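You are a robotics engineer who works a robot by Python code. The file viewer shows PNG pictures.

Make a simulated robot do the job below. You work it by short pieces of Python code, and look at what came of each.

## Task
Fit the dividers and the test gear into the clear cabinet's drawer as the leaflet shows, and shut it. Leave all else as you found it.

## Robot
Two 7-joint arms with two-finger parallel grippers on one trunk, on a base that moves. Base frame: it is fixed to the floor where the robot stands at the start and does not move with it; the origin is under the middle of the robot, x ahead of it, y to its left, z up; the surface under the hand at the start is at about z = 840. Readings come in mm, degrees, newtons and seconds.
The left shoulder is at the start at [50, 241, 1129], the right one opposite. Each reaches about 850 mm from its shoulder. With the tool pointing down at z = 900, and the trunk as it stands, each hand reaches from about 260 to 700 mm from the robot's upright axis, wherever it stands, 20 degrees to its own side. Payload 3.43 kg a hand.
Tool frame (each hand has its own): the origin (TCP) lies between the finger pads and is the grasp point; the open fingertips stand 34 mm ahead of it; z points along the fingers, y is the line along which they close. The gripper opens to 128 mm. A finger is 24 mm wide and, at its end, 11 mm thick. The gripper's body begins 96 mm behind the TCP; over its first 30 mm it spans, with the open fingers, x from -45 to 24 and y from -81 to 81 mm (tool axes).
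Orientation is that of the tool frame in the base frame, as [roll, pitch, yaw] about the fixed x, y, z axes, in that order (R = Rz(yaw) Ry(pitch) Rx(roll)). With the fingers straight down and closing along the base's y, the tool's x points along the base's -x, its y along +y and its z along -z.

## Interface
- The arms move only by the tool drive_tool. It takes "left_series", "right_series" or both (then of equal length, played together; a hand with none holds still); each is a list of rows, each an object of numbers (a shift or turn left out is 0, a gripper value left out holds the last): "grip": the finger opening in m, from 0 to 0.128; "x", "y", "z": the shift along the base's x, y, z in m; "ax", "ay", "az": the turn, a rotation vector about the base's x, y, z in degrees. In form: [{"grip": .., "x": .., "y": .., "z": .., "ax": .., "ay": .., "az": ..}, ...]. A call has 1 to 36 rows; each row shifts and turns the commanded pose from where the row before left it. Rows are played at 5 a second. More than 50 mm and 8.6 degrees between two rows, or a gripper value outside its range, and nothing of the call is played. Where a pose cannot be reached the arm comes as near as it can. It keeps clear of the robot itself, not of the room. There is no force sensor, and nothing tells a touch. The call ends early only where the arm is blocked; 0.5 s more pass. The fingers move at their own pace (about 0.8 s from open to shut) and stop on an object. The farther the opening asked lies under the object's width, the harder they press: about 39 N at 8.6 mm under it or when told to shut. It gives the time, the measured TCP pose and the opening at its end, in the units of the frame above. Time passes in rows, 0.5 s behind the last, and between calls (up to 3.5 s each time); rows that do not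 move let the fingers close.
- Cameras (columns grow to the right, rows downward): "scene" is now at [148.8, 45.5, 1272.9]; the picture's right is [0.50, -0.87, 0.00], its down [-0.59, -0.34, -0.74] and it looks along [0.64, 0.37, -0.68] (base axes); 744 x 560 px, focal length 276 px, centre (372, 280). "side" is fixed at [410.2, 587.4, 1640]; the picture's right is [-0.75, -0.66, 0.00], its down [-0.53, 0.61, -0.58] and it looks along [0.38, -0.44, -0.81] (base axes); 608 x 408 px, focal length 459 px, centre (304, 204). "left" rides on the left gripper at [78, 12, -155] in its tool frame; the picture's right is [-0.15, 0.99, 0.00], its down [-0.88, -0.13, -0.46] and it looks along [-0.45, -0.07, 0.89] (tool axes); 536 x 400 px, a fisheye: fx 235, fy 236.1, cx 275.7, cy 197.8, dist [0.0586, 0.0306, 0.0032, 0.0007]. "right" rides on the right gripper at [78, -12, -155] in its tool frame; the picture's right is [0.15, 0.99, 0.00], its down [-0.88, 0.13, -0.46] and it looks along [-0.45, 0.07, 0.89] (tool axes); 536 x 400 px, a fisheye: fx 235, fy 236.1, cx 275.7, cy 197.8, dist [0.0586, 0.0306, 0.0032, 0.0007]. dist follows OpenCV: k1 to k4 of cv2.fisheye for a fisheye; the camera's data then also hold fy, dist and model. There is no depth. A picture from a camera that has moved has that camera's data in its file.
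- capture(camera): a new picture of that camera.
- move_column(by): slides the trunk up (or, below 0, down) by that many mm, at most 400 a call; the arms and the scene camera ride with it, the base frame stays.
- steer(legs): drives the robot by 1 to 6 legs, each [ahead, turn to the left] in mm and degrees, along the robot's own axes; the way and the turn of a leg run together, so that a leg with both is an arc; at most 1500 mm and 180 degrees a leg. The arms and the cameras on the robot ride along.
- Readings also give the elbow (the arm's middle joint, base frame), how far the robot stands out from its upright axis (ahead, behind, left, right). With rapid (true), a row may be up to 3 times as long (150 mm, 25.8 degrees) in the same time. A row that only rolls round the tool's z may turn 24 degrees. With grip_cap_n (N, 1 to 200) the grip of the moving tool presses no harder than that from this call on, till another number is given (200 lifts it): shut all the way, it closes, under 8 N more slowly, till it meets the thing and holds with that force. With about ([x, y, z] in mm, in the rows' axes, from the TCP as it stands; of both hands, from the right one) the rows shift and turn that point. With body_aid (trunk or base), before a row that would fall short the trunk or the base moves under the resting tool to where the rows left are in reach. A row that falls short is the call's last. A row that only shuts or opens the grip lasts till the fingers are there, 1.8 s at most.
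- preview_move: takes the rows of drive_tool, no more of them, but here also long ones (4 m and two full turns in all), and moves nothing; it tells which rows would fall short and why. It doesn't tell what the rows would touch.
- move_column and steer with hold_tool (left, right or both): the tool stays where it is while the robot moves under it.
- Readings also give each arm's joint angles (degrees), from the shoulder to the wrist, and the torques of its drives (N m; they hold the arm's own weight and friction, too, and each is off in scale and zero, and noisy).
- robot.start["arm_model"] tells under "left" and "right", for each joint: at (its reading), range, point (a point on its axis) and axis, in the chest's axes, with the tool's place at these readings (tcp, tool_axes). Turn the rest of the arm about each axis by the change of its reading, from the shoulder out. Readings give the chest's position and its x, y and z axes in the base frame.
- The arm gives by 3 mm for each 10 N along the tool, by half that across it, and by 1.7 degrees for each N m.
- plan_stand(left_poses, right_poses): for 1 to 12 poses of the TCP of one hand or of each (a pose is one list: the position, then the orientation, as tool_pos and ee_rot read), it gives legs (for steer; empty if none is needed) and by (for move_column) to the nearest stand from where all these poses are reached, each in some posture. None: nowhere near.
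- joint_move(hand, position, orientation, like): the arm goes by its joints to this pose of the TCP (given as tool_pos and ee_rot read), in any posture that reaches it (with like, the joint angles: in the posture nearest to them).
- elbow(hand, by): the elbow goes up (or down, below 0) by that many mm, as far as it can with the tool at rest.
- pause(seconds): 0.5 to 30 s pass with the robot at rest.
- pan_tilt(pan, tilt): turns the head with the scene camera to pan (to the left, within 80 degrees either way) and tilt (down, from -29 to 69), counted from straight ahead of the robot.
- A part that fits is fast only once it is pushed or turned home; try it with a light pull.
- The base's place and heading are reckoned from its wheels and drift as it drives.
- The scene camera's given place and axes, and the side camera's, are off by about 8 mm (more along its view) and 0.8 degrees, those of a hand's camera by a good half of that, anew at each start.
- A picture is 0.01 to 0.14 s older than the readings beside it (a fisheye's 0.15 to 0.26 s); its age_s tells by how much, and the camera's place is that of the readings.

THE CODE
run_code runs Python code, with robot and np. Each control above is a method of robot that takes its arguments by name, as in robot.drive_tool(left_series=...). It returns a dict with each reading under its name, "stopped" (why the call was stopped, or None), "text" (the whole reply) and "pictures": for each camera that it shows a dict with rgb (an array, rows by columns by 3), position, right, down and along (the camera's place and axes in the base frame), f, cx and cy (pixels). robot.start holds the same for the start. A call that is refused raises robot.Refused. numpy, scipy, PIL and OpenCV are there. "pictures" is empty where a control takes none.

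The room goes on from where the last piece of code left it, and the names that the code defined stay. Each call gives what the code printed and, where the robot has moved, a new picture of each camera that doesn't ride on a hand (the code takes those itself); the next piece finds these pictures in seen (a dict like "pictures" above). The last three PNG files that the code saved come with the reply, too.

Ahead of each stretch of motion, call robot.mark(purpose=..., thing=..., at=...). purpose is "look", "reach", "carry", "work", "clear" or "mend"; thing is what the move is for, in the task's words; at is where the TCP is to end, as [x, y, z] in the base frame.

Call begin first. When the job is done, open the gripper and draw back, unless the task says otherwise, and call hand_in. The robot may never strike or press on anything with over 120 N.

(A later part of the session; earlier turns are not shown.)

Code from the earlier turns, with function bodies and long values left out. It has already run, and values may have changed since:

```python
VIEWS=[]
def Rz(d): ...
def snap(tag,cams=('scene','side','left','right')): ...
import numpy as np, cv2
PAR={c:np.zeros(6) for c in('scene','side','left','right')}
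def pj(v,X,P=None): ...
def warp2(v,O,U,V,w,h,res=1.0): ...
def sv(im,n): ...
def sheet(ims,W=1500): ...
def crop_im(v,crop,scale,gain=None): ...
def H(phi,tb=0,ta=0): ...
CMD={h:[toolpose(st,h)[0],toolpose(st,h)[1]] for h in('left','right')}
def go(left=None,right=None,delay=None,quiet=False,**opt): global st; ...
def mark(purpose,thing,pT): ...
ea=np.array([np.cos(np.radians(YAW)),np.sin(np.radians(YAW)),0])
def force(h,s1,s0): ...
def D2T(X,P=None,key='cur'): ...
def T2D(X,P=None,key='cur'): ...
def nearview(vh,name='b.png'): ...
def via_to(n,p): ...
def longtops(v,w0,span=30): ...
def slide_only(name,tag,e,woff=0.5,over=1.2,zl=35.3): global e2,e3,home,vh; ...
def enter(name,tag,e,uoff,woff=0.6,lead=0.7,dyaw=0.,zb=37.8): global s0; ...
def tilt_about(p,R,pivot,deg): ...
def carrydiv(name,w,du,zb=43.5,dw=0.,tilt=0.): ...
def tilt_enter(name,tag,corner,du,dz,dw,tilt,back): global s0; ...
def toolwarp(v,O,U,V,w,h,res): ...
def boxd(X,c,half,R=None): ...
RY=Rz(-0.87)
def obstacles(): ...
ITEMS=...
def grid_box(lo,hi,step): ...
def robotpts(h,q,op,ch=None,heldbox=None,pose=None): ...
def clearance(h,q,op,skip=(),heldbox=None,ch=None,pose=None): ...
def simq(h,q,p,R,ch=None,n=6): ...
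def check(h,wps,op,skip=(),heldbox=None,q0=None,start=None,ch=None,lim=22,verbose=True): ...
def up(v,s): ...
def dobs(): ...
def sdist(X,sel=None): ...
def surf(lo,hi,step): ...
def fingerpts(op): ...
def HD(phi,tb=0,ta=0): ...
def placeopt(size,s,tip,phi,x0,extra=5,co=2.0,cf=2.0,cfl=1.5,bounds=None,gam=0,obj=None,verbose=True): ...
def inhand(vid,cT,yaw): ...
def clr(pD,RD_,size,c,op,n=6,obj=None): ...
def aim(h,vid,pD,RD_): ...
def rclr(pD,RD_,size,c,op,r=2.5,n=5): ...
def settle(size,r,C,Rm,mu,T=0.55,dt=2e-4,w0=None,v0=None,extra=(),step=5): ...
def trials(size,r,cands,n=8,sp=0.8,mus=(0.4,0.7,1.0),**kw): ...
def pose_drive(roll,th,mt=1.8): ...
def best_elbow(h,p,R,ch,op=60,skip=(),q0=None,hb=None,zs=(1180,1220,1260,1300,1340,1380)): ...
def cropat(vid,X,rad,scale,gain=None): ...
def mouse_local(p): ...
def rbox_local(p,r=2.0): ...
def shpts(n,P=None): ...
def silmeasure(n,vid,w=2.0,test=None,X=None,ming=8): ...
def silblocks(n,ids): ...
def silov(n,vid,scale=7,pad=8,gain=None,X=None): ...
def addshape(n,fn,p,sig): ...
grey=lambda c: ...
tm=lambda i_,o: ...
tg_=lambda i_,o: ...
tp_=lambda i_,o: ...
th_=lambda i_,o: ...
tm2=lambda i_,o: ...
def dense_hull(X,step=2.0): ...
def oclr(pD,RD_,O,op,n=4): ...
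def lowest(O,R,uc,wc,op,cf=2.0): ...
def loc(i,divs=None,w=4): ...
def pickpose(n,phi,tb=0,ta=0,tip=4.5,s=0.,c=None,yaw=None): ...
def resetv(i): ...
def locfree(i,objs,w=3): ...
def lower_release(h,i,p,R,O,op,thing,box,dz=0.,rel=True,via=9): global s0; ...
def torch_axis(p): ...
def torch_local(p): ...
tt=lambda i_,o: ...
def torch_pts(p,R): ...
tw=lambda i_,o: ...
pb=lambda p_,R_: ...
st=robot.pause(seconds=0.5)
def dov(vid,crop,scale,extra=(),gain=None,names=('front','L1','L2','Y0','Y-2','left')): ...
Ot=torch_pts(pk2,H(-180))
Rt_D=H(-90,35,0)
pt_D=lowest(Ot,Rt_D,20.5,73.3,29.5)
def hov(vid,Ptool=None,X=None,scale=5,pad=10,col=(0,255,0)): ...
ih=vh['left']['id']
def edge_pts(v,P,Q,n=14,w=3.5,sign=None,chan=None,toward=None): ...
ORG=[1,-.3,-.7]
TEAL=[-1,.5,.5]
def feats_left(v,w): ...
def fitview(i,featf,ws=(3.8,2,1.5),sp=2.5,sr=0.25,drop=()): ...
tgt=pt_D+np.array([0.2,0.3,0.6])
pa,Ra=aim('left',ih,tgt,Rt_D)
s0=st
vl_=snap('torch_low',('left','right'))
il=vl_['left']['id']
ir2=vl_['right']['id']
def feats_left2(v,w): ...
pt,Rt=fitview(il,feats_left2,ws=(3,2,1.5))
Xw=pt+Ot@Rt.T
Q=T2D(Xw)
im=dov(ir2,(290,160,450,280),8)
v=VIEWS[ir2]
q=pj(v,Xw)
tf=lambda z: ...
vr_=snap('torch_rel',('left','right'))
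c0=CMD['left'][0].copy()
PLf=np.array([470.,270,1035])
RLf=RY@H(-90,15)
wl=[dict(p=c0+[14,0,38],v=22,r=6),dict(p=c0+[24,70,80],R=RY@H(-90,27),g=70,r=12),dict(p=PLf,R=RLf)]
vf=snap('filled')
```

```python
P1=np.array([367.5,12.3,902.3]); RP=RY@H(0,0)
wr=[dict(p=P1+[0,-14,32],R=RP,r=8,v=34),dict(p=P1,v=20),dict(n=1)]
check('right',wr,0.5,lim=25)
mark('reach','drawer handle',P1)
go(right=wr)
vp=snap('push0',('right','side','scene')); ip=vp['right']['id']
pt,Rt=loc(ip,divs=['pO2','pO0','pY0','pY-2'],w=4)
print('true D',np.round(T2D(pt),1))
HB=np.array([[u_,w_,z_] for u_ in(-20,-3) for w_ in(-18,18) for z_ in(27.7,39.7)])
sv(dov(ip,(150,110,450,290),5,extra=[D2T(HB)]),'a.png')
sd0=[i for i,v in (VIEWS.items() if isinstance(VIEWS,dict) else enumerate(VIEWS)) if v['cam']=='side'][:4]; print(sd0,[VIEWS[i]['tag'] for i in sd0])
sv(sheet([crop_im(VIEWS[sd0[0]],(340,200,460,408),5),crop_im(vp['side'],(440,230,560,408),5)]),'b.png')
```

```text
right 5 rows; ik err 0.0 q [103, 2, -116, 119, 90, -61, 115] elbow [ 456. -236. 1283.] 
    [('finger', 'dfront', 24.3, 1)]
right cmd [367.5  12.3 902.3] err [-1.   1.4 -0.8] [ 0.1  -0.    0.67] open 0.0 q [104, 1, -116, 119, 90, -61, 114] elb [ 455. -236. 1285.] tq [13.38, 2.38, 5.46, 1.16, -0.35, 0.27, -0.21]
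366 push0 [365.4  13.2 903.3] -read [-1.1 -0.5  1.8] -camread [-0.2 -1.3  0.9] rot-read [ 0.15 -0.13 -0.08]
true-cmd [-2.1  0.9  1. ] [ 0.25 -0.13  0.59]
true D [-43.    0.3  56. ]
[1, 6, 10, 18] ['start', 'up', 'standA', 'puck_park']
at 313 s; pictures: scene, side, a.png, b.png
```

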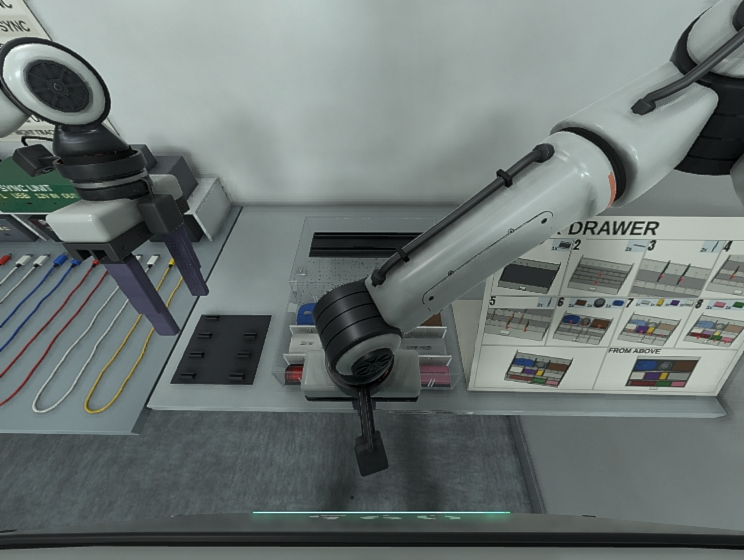

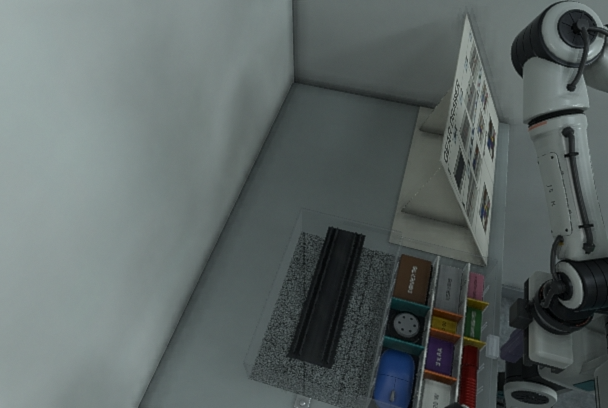

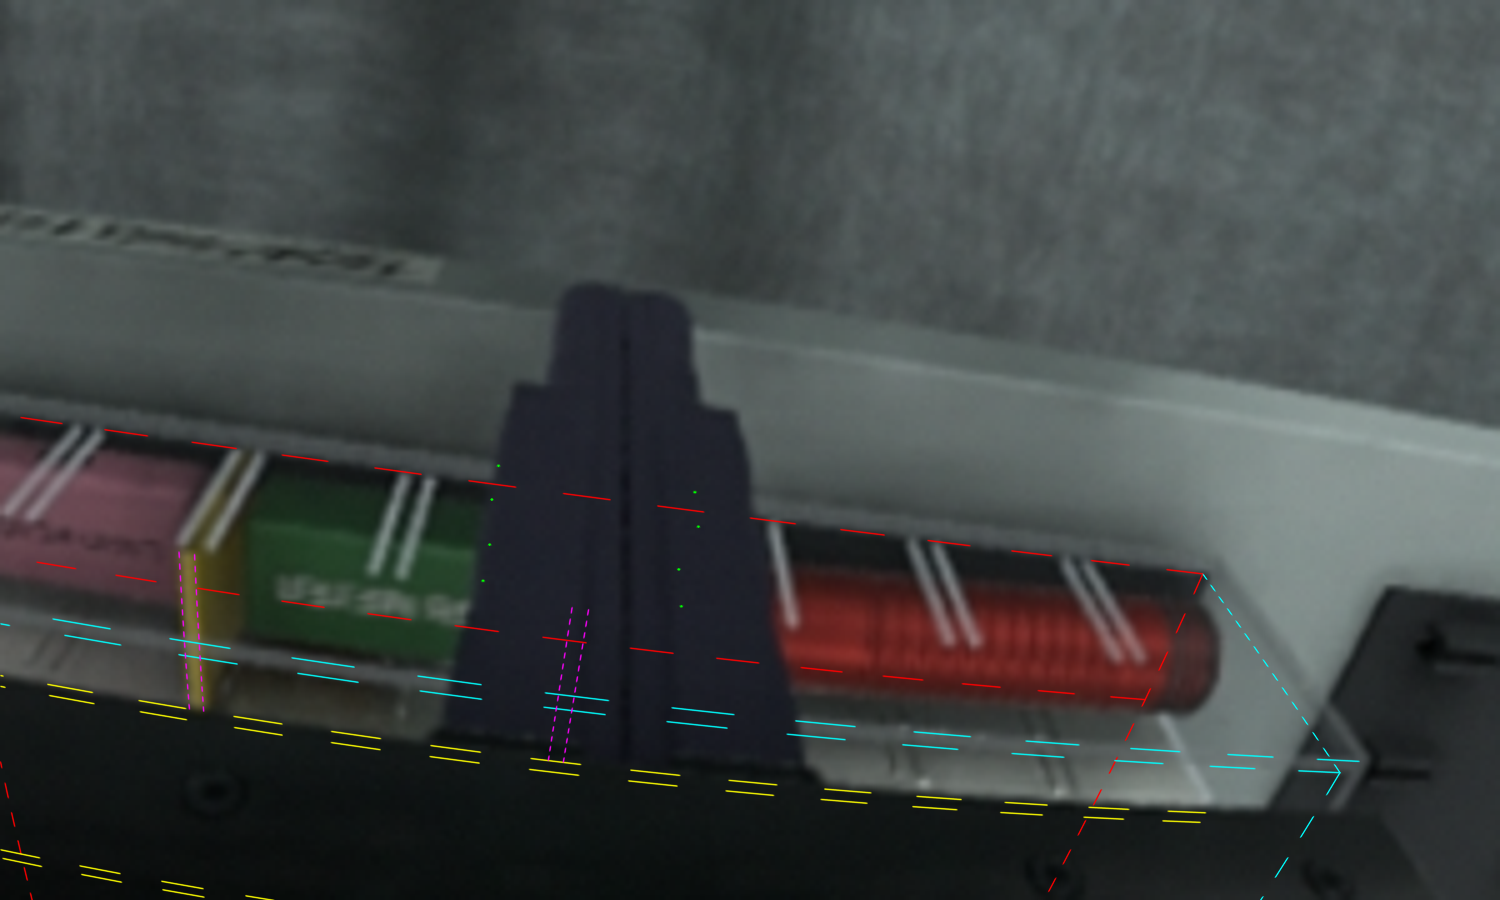

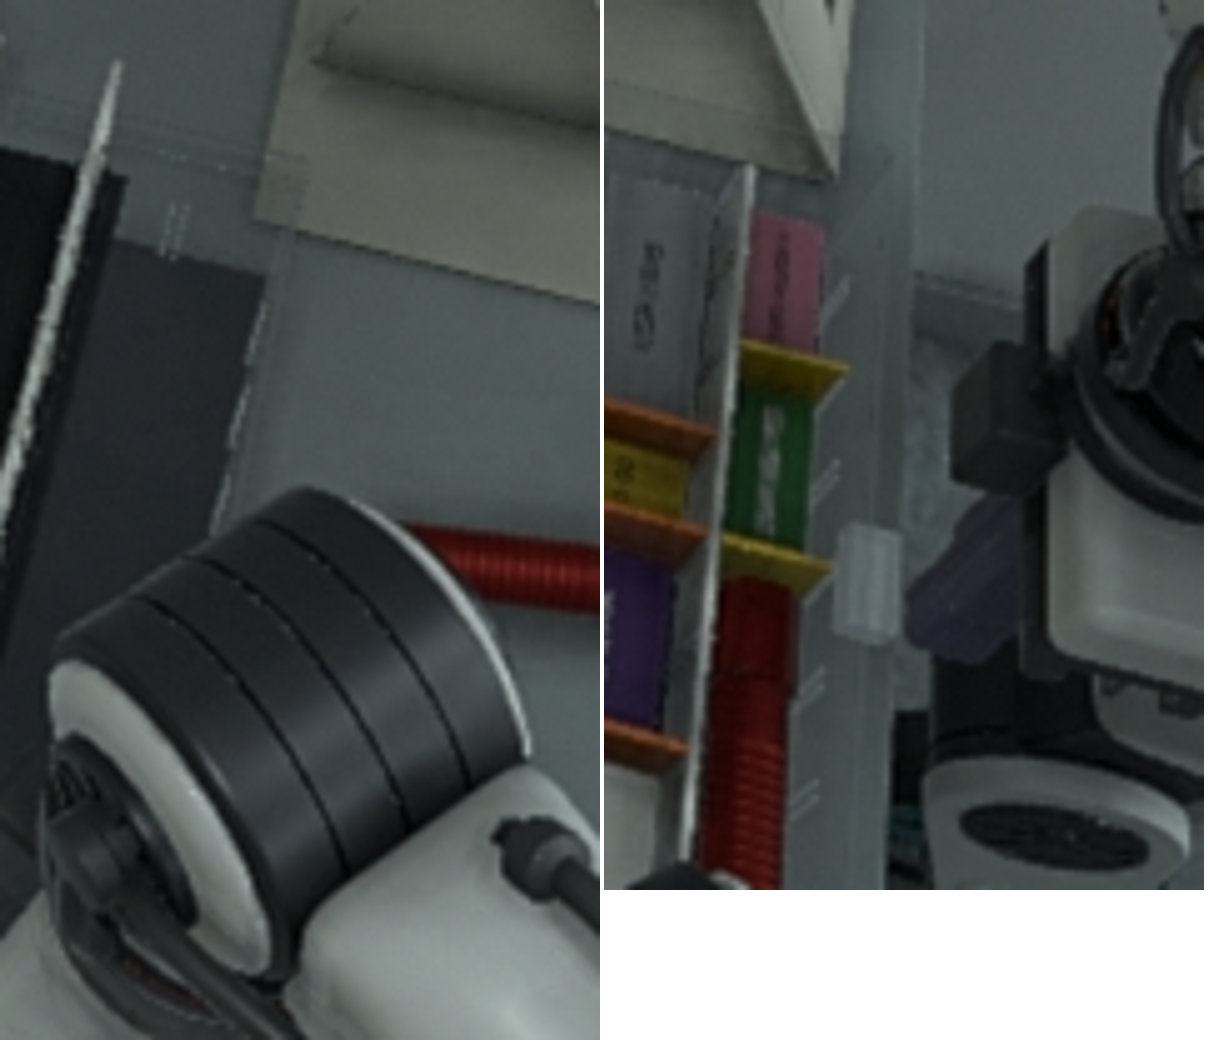

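```python
VV=list(VIEWS.values()) if isinstance(VIEWS,dict) else VIEWS
print([(v['id'],v['tag']) for v in VV if v['cam']=='scene'][:12])
o=np.array([546.,-164,1104]); bt=np.array([402.,-164,841]); dn=(bt-o)/np.linalg.norm(bt-o); rt=Rz(-1.0)@np.array([0,-1.,0])
best=[v for v in VV if v['cam']=='scene' and v['tag'] in('standA','puck_park','up')]
ims=[warp2(v,o,rt,dn,424,300,0.3) for v in best[:3]]
for n,im in zip('abc',ims): sv(np.ascontiguousarray(im),n+'.png')
```

```text
[(0, 'start'), (4, 'pan0'), (5, 'up'), (9, 'standA'), (13, 'puck_above'), (16, 'puck_park'), (19, 'torch_above'), (23, 'handle_above'), (27, 'drawer170'), (31, 'drawer_open'), (35, 'L1_above'), (40, 'L1_hover')]
at 313 s; pictures: a.png, b.png, c.png
```

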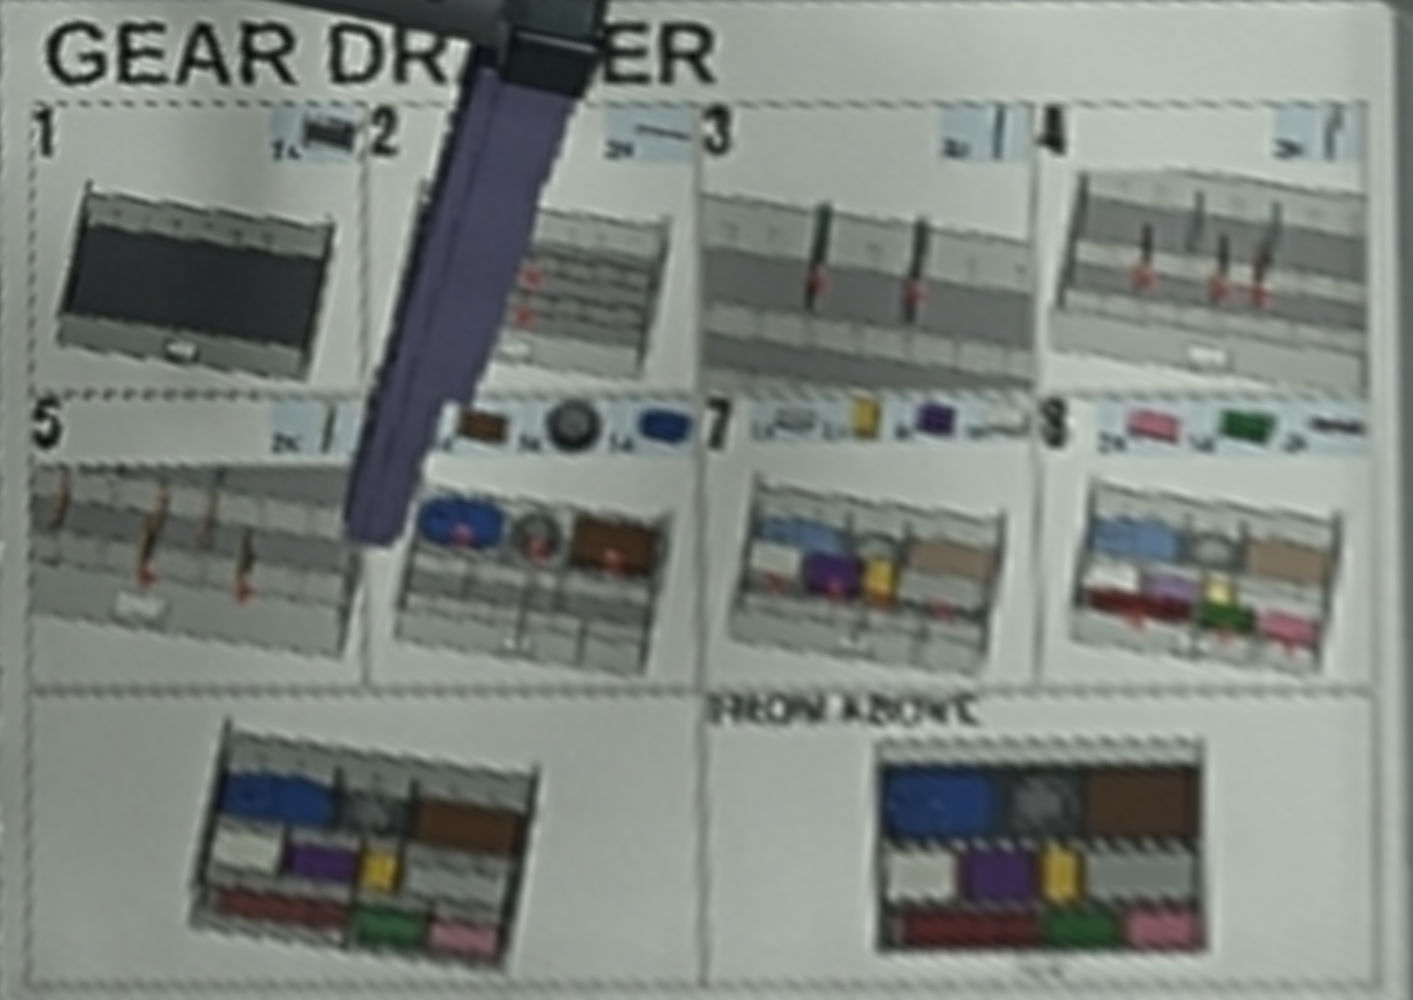

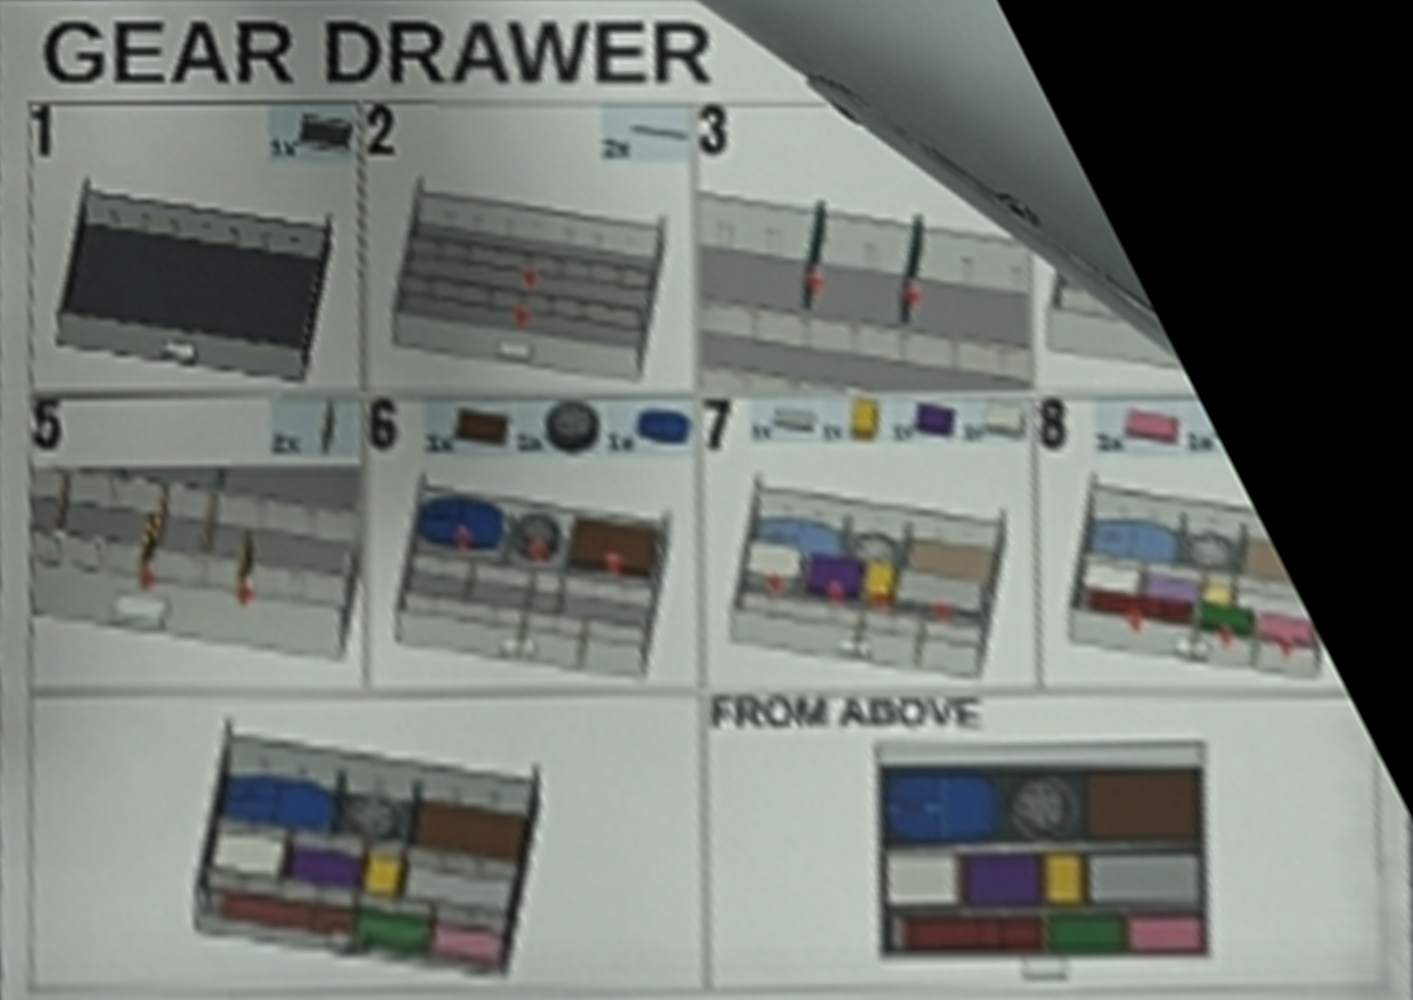

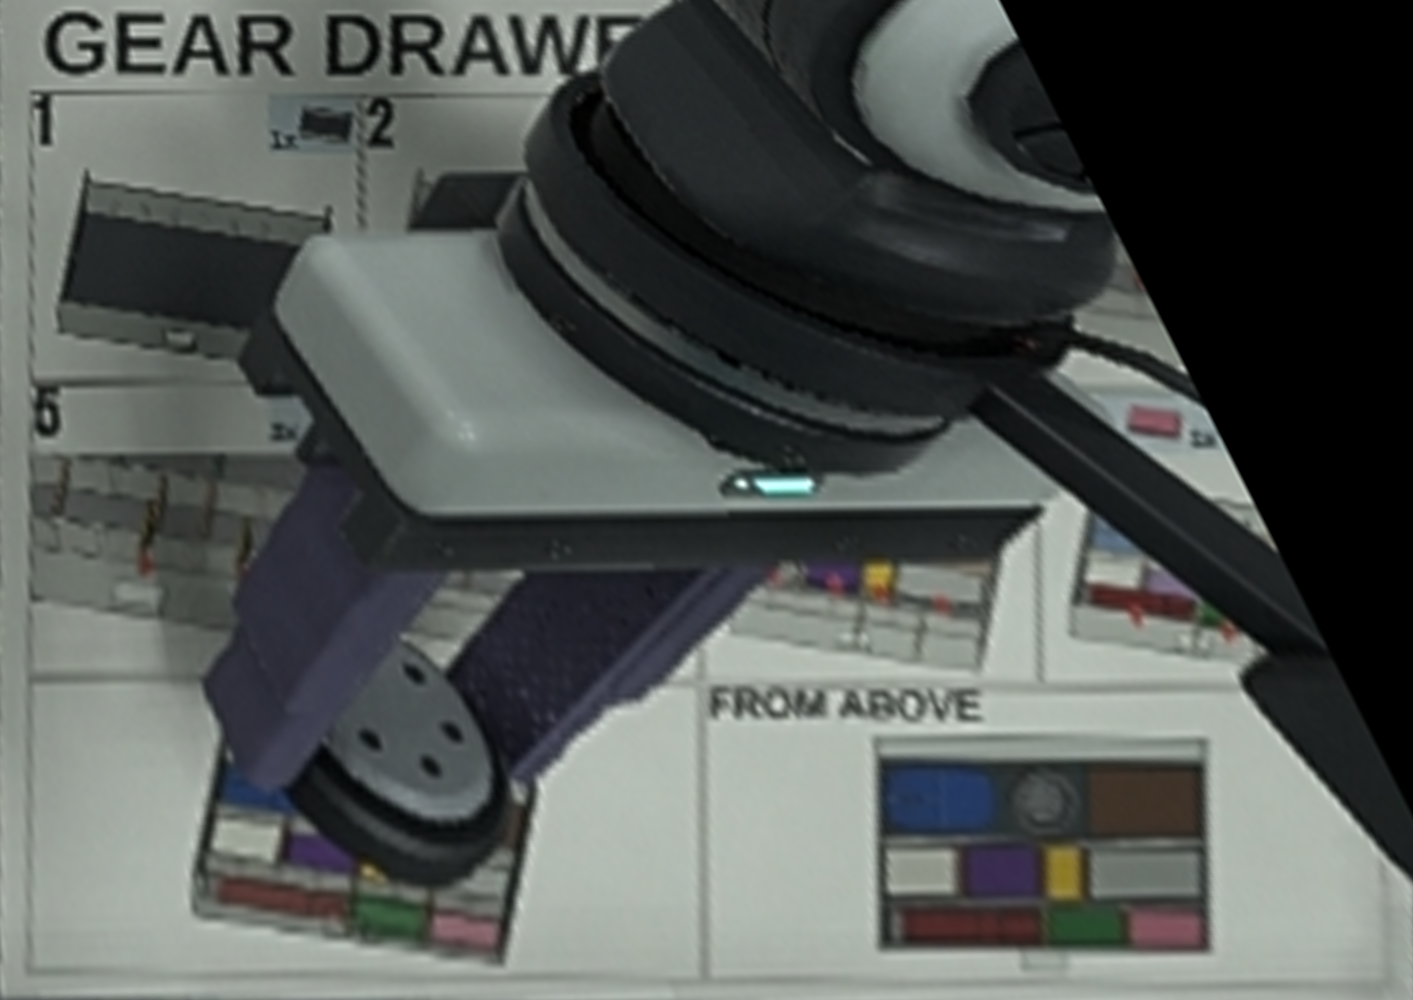

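```python
c0=CMD['right'][0].copy(); ea3=np.array(ea,float); print(ea3)
Ss=[12,28,52,80,108,136,159,174,183,187.3]
wr=[dict(p=c0+ea3*s_) for s_ in Ss]+[dict(n=1)]
mark('work','drawer',c0+ea3*Ss[-1])
s0=st
go(right=wr)
vq=snap('pushed',('right','side','scene','left')); iq=vq['right']['id']
print('chest',st['chest position'],s0['chest position'])
def tq_model_free(): pass
sv(np.array(up(vq['right'],2.5)),'a.png')
sv(sheet([crop_im(VIEWS[1],(340,200,440,408),5),crop_im(VIEWS[10],(340,200,440,408),5),crop_im(vq['side'],(340,200,440,408),5)],1600),'b.png')
sv(crop_im(vq['left'],(300,130,536,300),5),'c.png')
```

```text
[ 0.99988472 -0.01518378  0.        ]
right cmd [554.8   9.5 902.3] err [-5.8  0.3 -0.4] [0.11 0.7  0.77] open 0.0 q [97, 5, -114, 83, 101, -68, 75] elb [ 459. -254. 1248.] tq [20.9, 3.37, 5.87, -2.98, -2.0, 1.17, -0.22]
chest [91.2, 40.5, 1221.5] [91.7, 40.8, 1217.7]
at 315 s; pictures: scene, side, a.png, b.png, c.png
```

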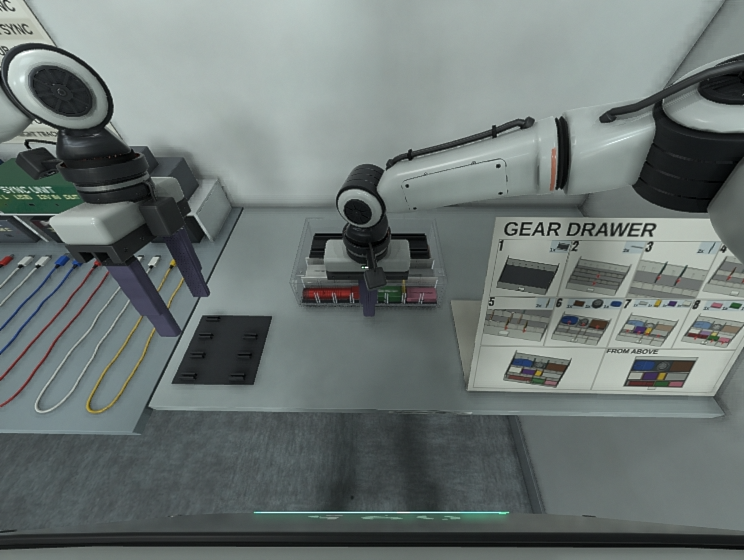

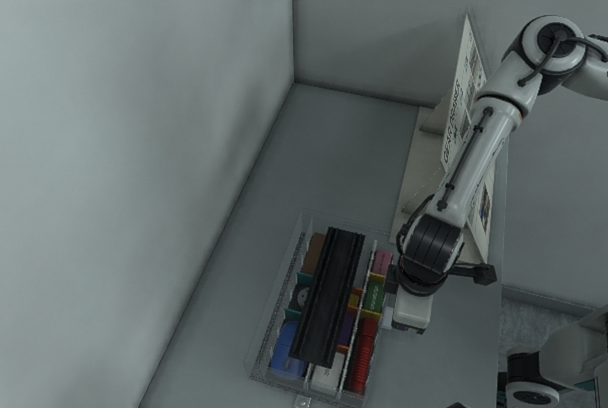

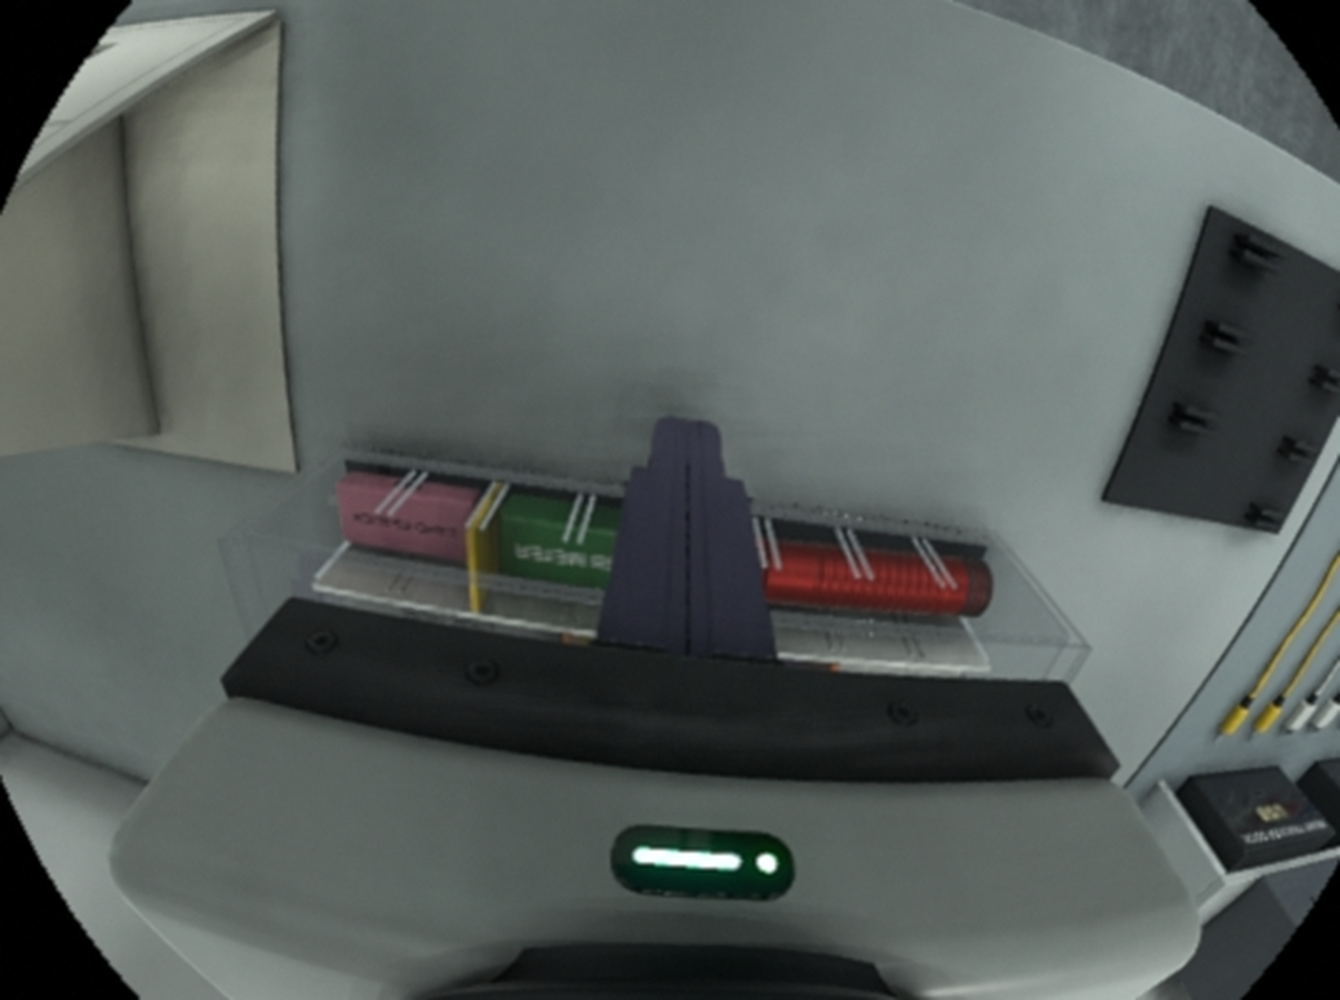

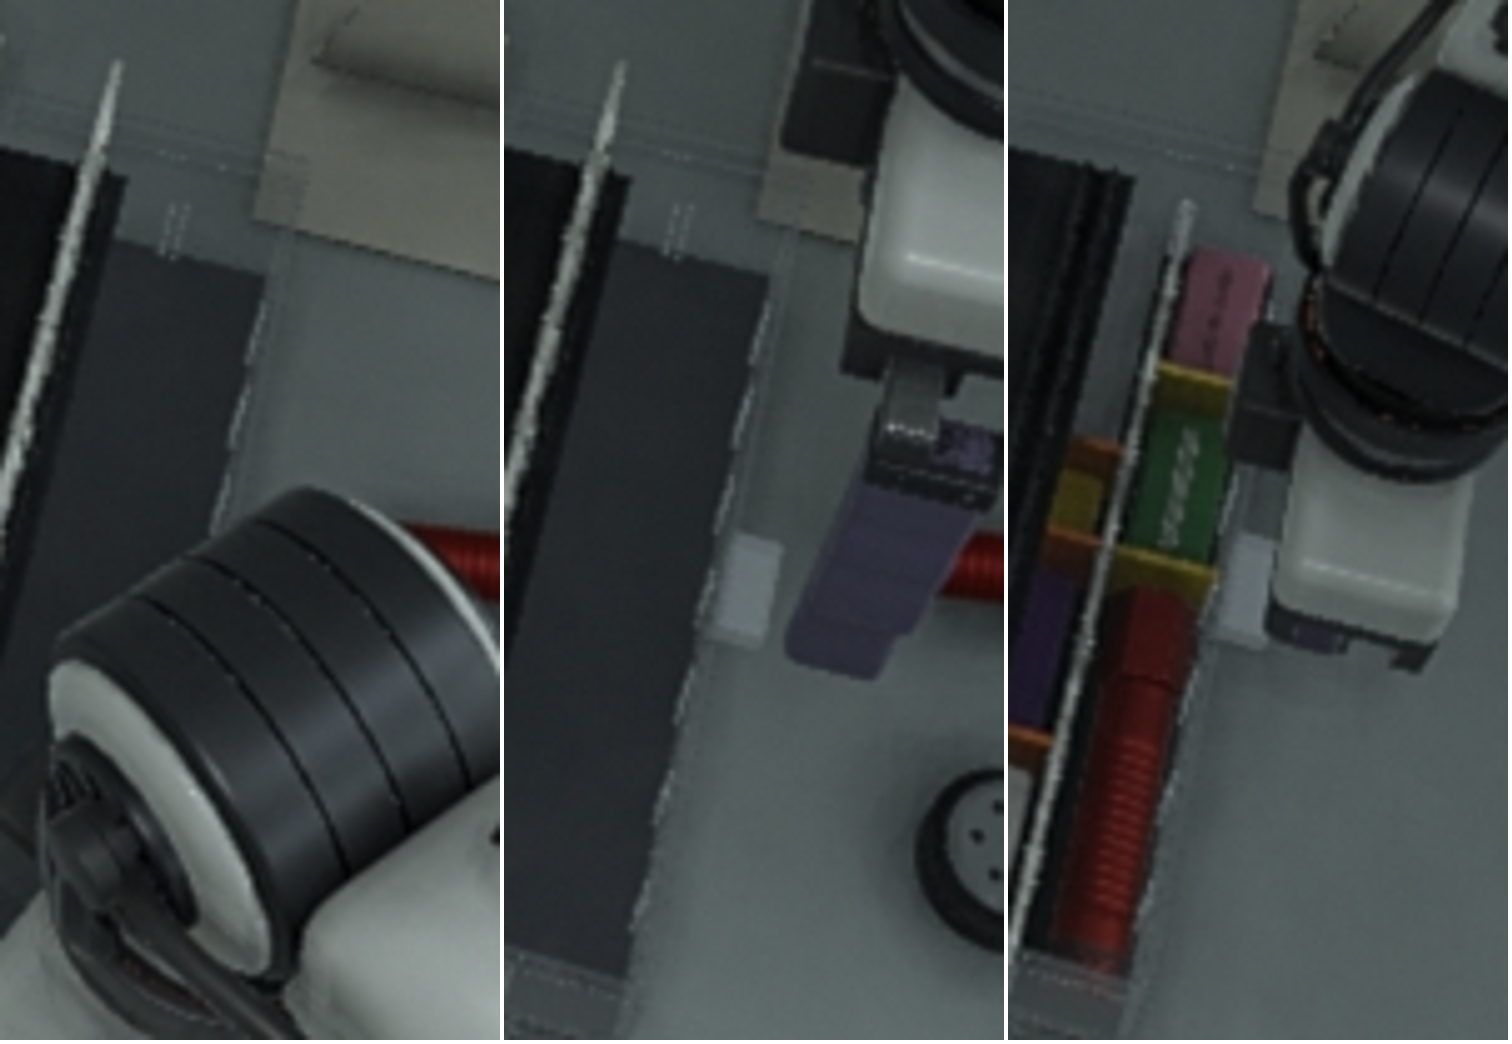

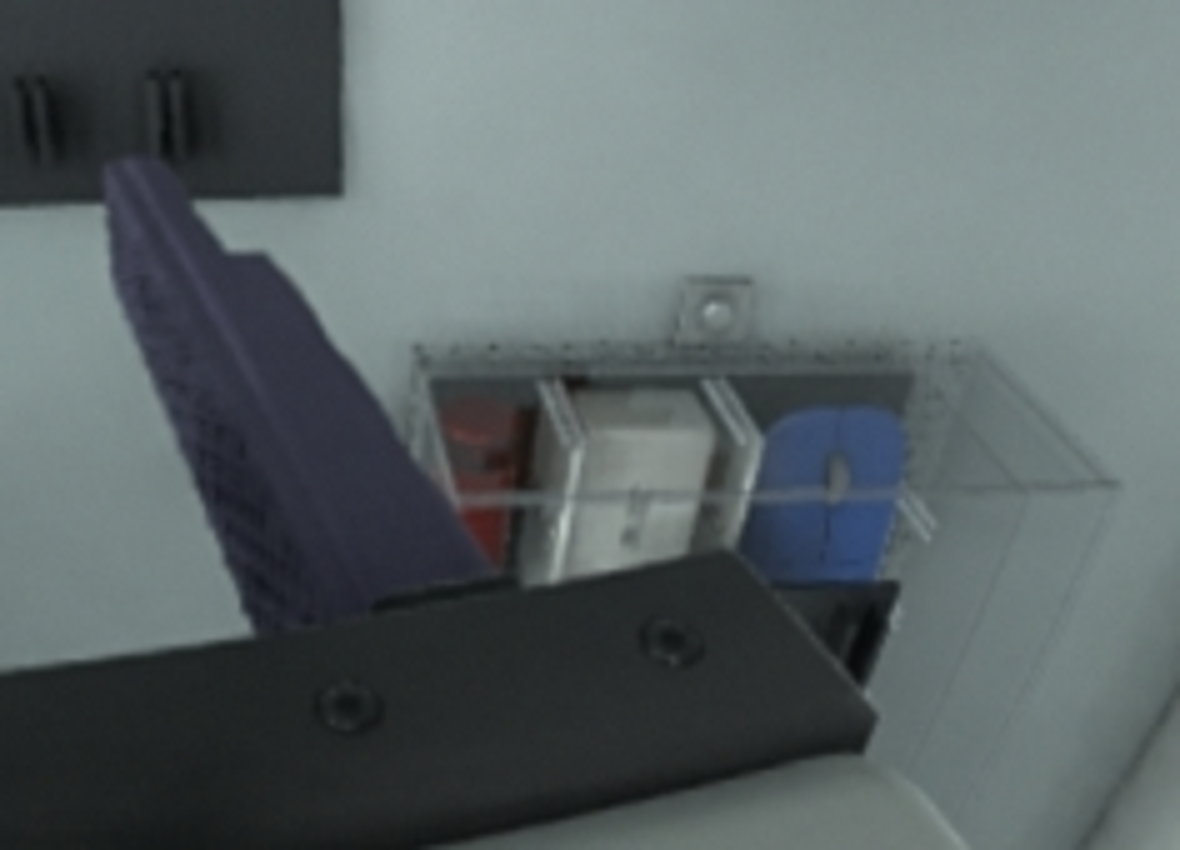

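```python
sP=st; c0=CMD['right'][0].copy(); PRf=np.array([440.,-30,1010])
wr=[dict(p=c0-ea3*22+[0,0,3],v=22,r=5),dict(p=c0-ea3*55+[0,-8,38],g=70,r=10),dict(p=PRf),dict(n=1)]
mark('clear','drawer',PRf)
go(right=wr)
ve=snap('end')
sv(sheet([crop_im(VIEWS[10],(340,200,440,408),5),crop_im(ve['side'],(340,200,440,408),5),crop_im(ve['side'],(235,195,345,408),5)],1700),'a.png')
sv(np.array(up(ve['right'],2.5)),'b.png'); sv(sheet([np.array(up(VIEWS[10],1.3)),np.array(up(ve['side'],1.3))],1700),'c.png')
# handle place against the start
def hc(v):
    g=np.asarray(v['rgb']).astype(float).mean(2); return [np.round(g[y,379:400]).astype(int).tolist() for y in(314,320)]
for v in(VIEWS[10],ve['side']):
    for r_ in hc(v): print(r_)
print(st['left_opening'],st['right_opening'])
```

```text
right cmd [ 440.  -30. 1010.] err [-1.4  1.5  0.8] [ 0.3  -0.    0.47] open 70.3 q [114, 17, -108, 115, 107, -71, 92] elb [ 431. -318. 1336.] tq [14.11, 1.22, 5.6, -0.5, -0.2, -0.02, -0.24]
[36, 52, 90, 76, 73, 91, 105, 108, 108, 109, 109, 110, 110, 110, 105, 98, 74, 71, 73, 73, 73]
[80, 84, 70, 75, 92, 102, 109, 110, 111, 110, 110, 112, 111, 108, 95, 77, 76, 77, 79, 74, 57]
[73, 78, 97, 75, 71, 90, 104, 108, 108, 108, 108, 109, 110, 110, 106, 99, 78, 76, 80, 79, 82]
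[63, 85, 71, 74, 91, 101, 108, 109, 109, 109, 110, 111, 113, 107, 97, 78, 79, 80, 82, 83, 82]
70.0 70.3
at 317 s; pictures: scene, side, a.png, b.png, c.png
```

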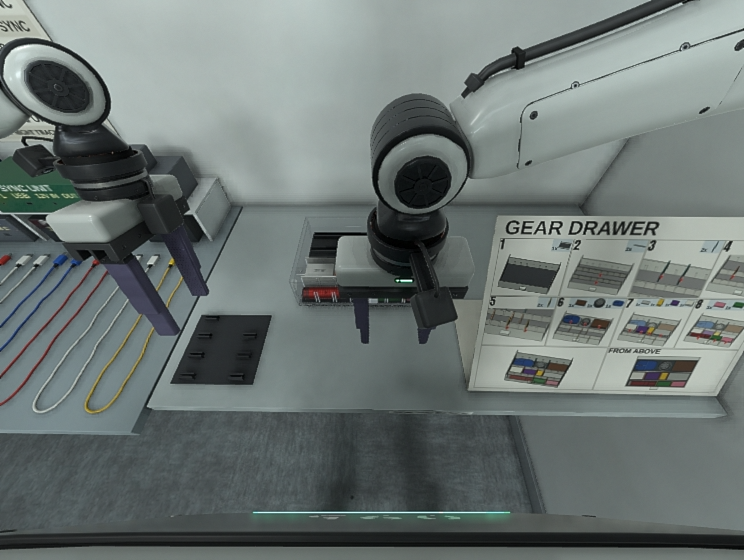

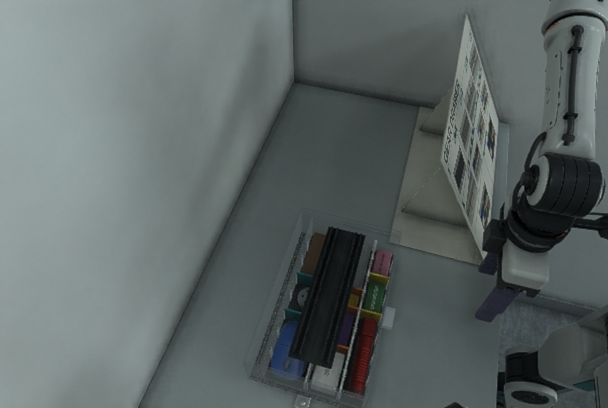

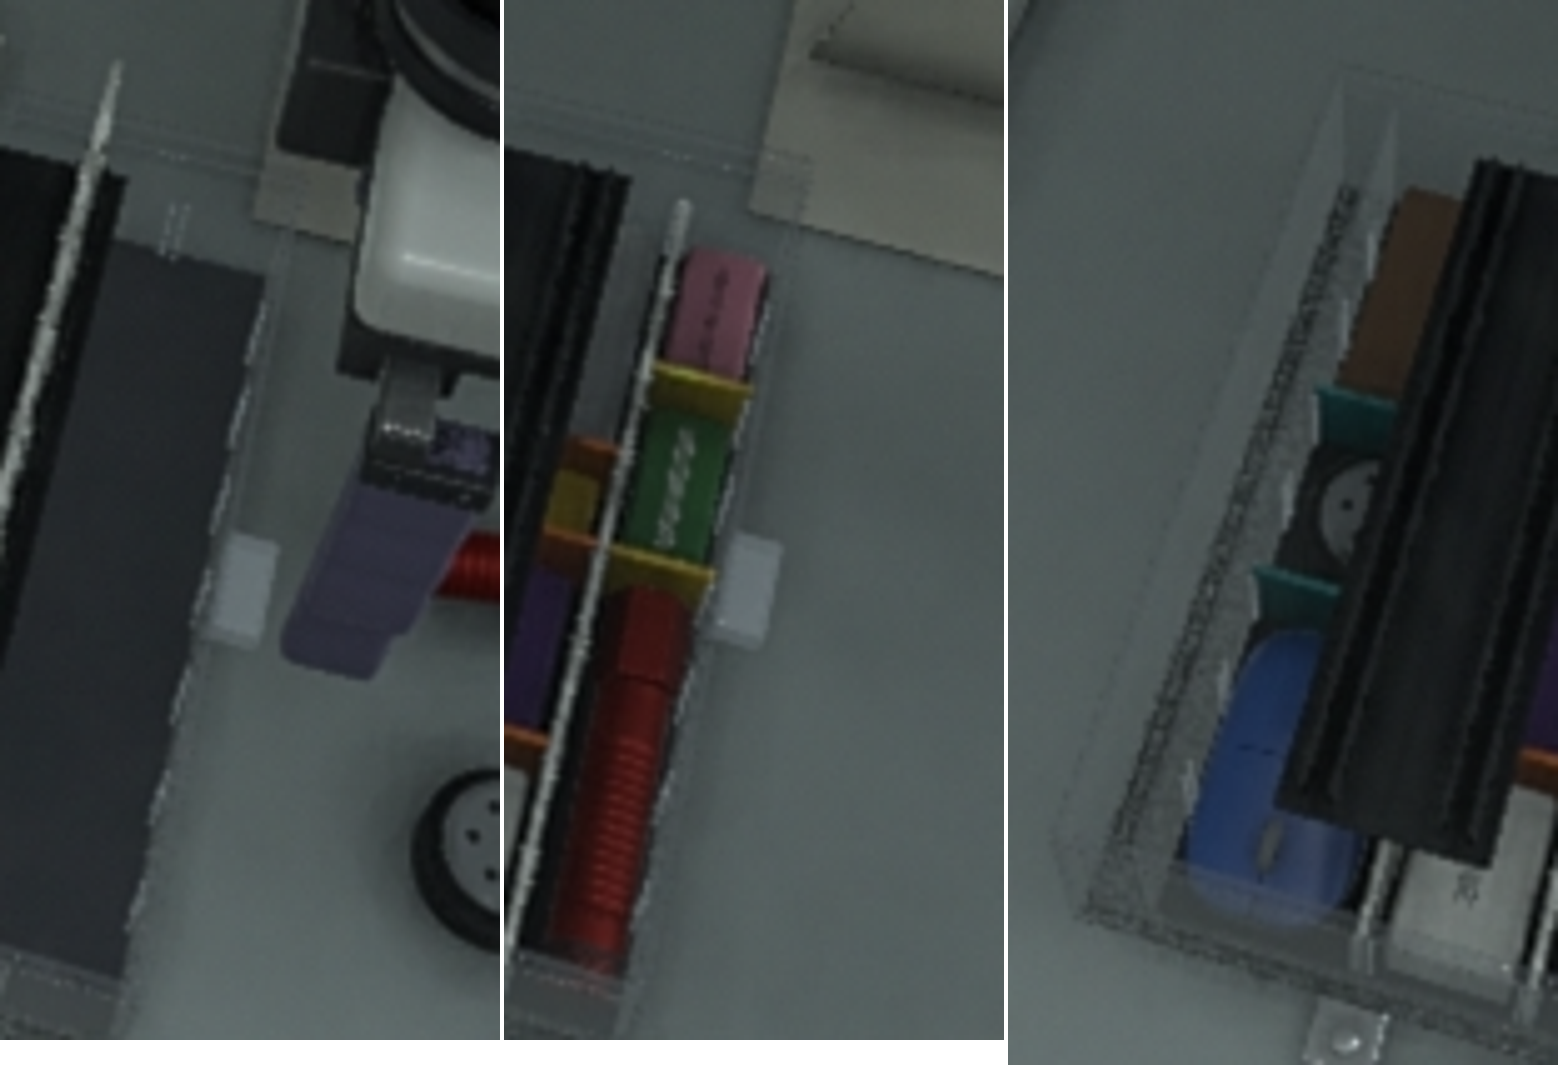

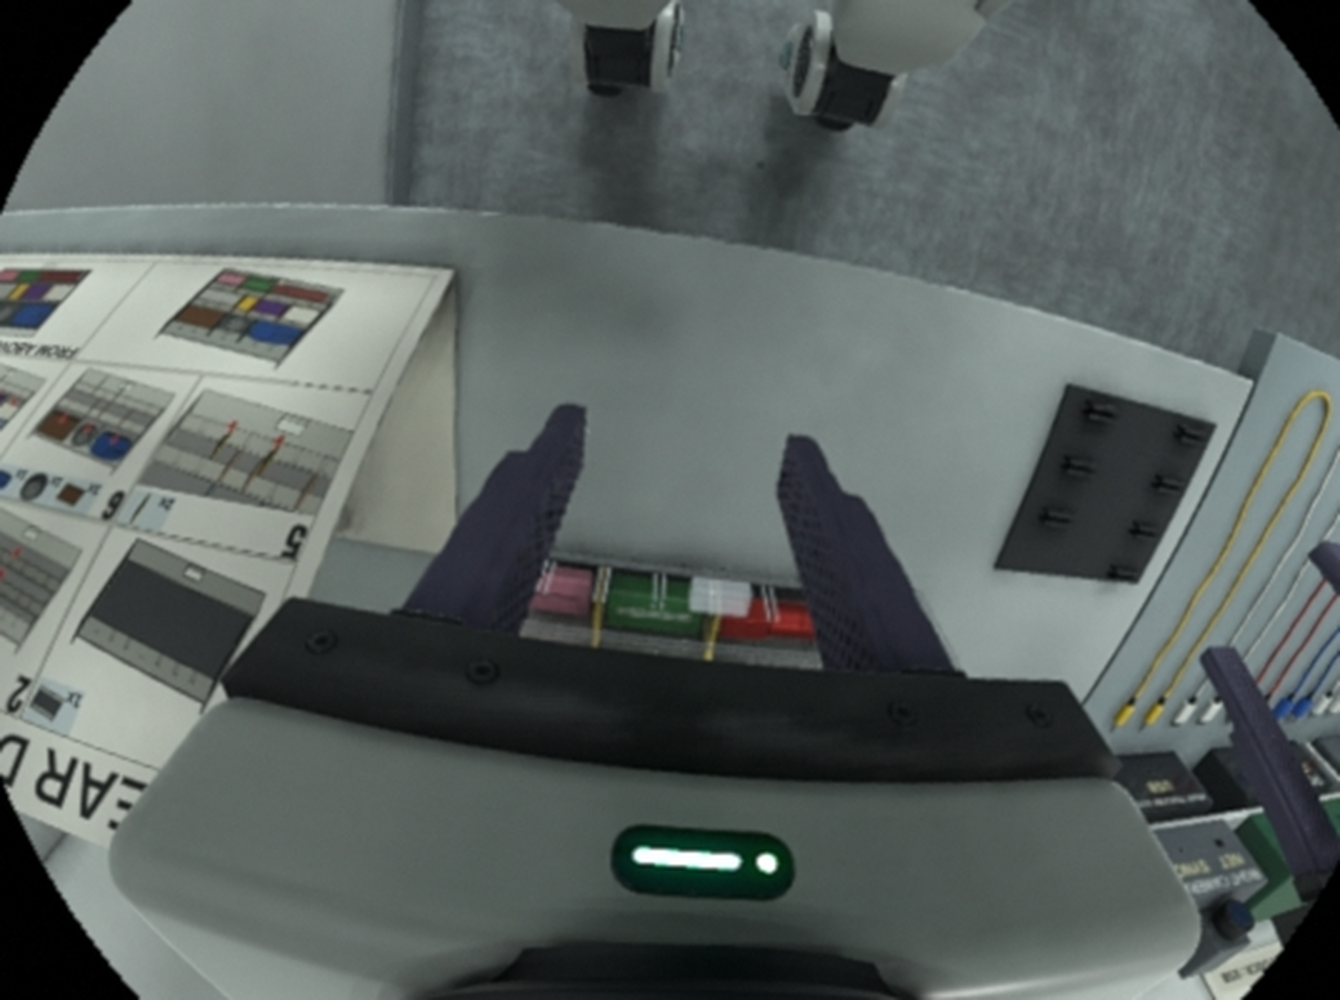

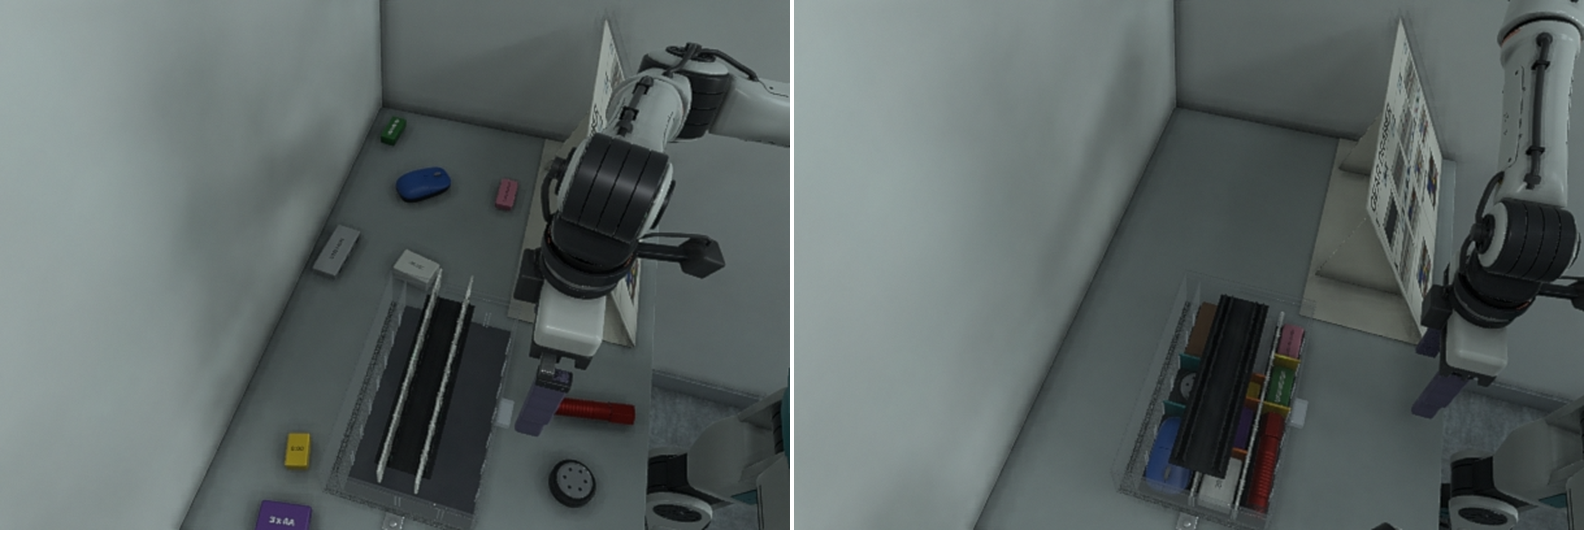

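Request:
hand_in()

```text
Handed in.
```

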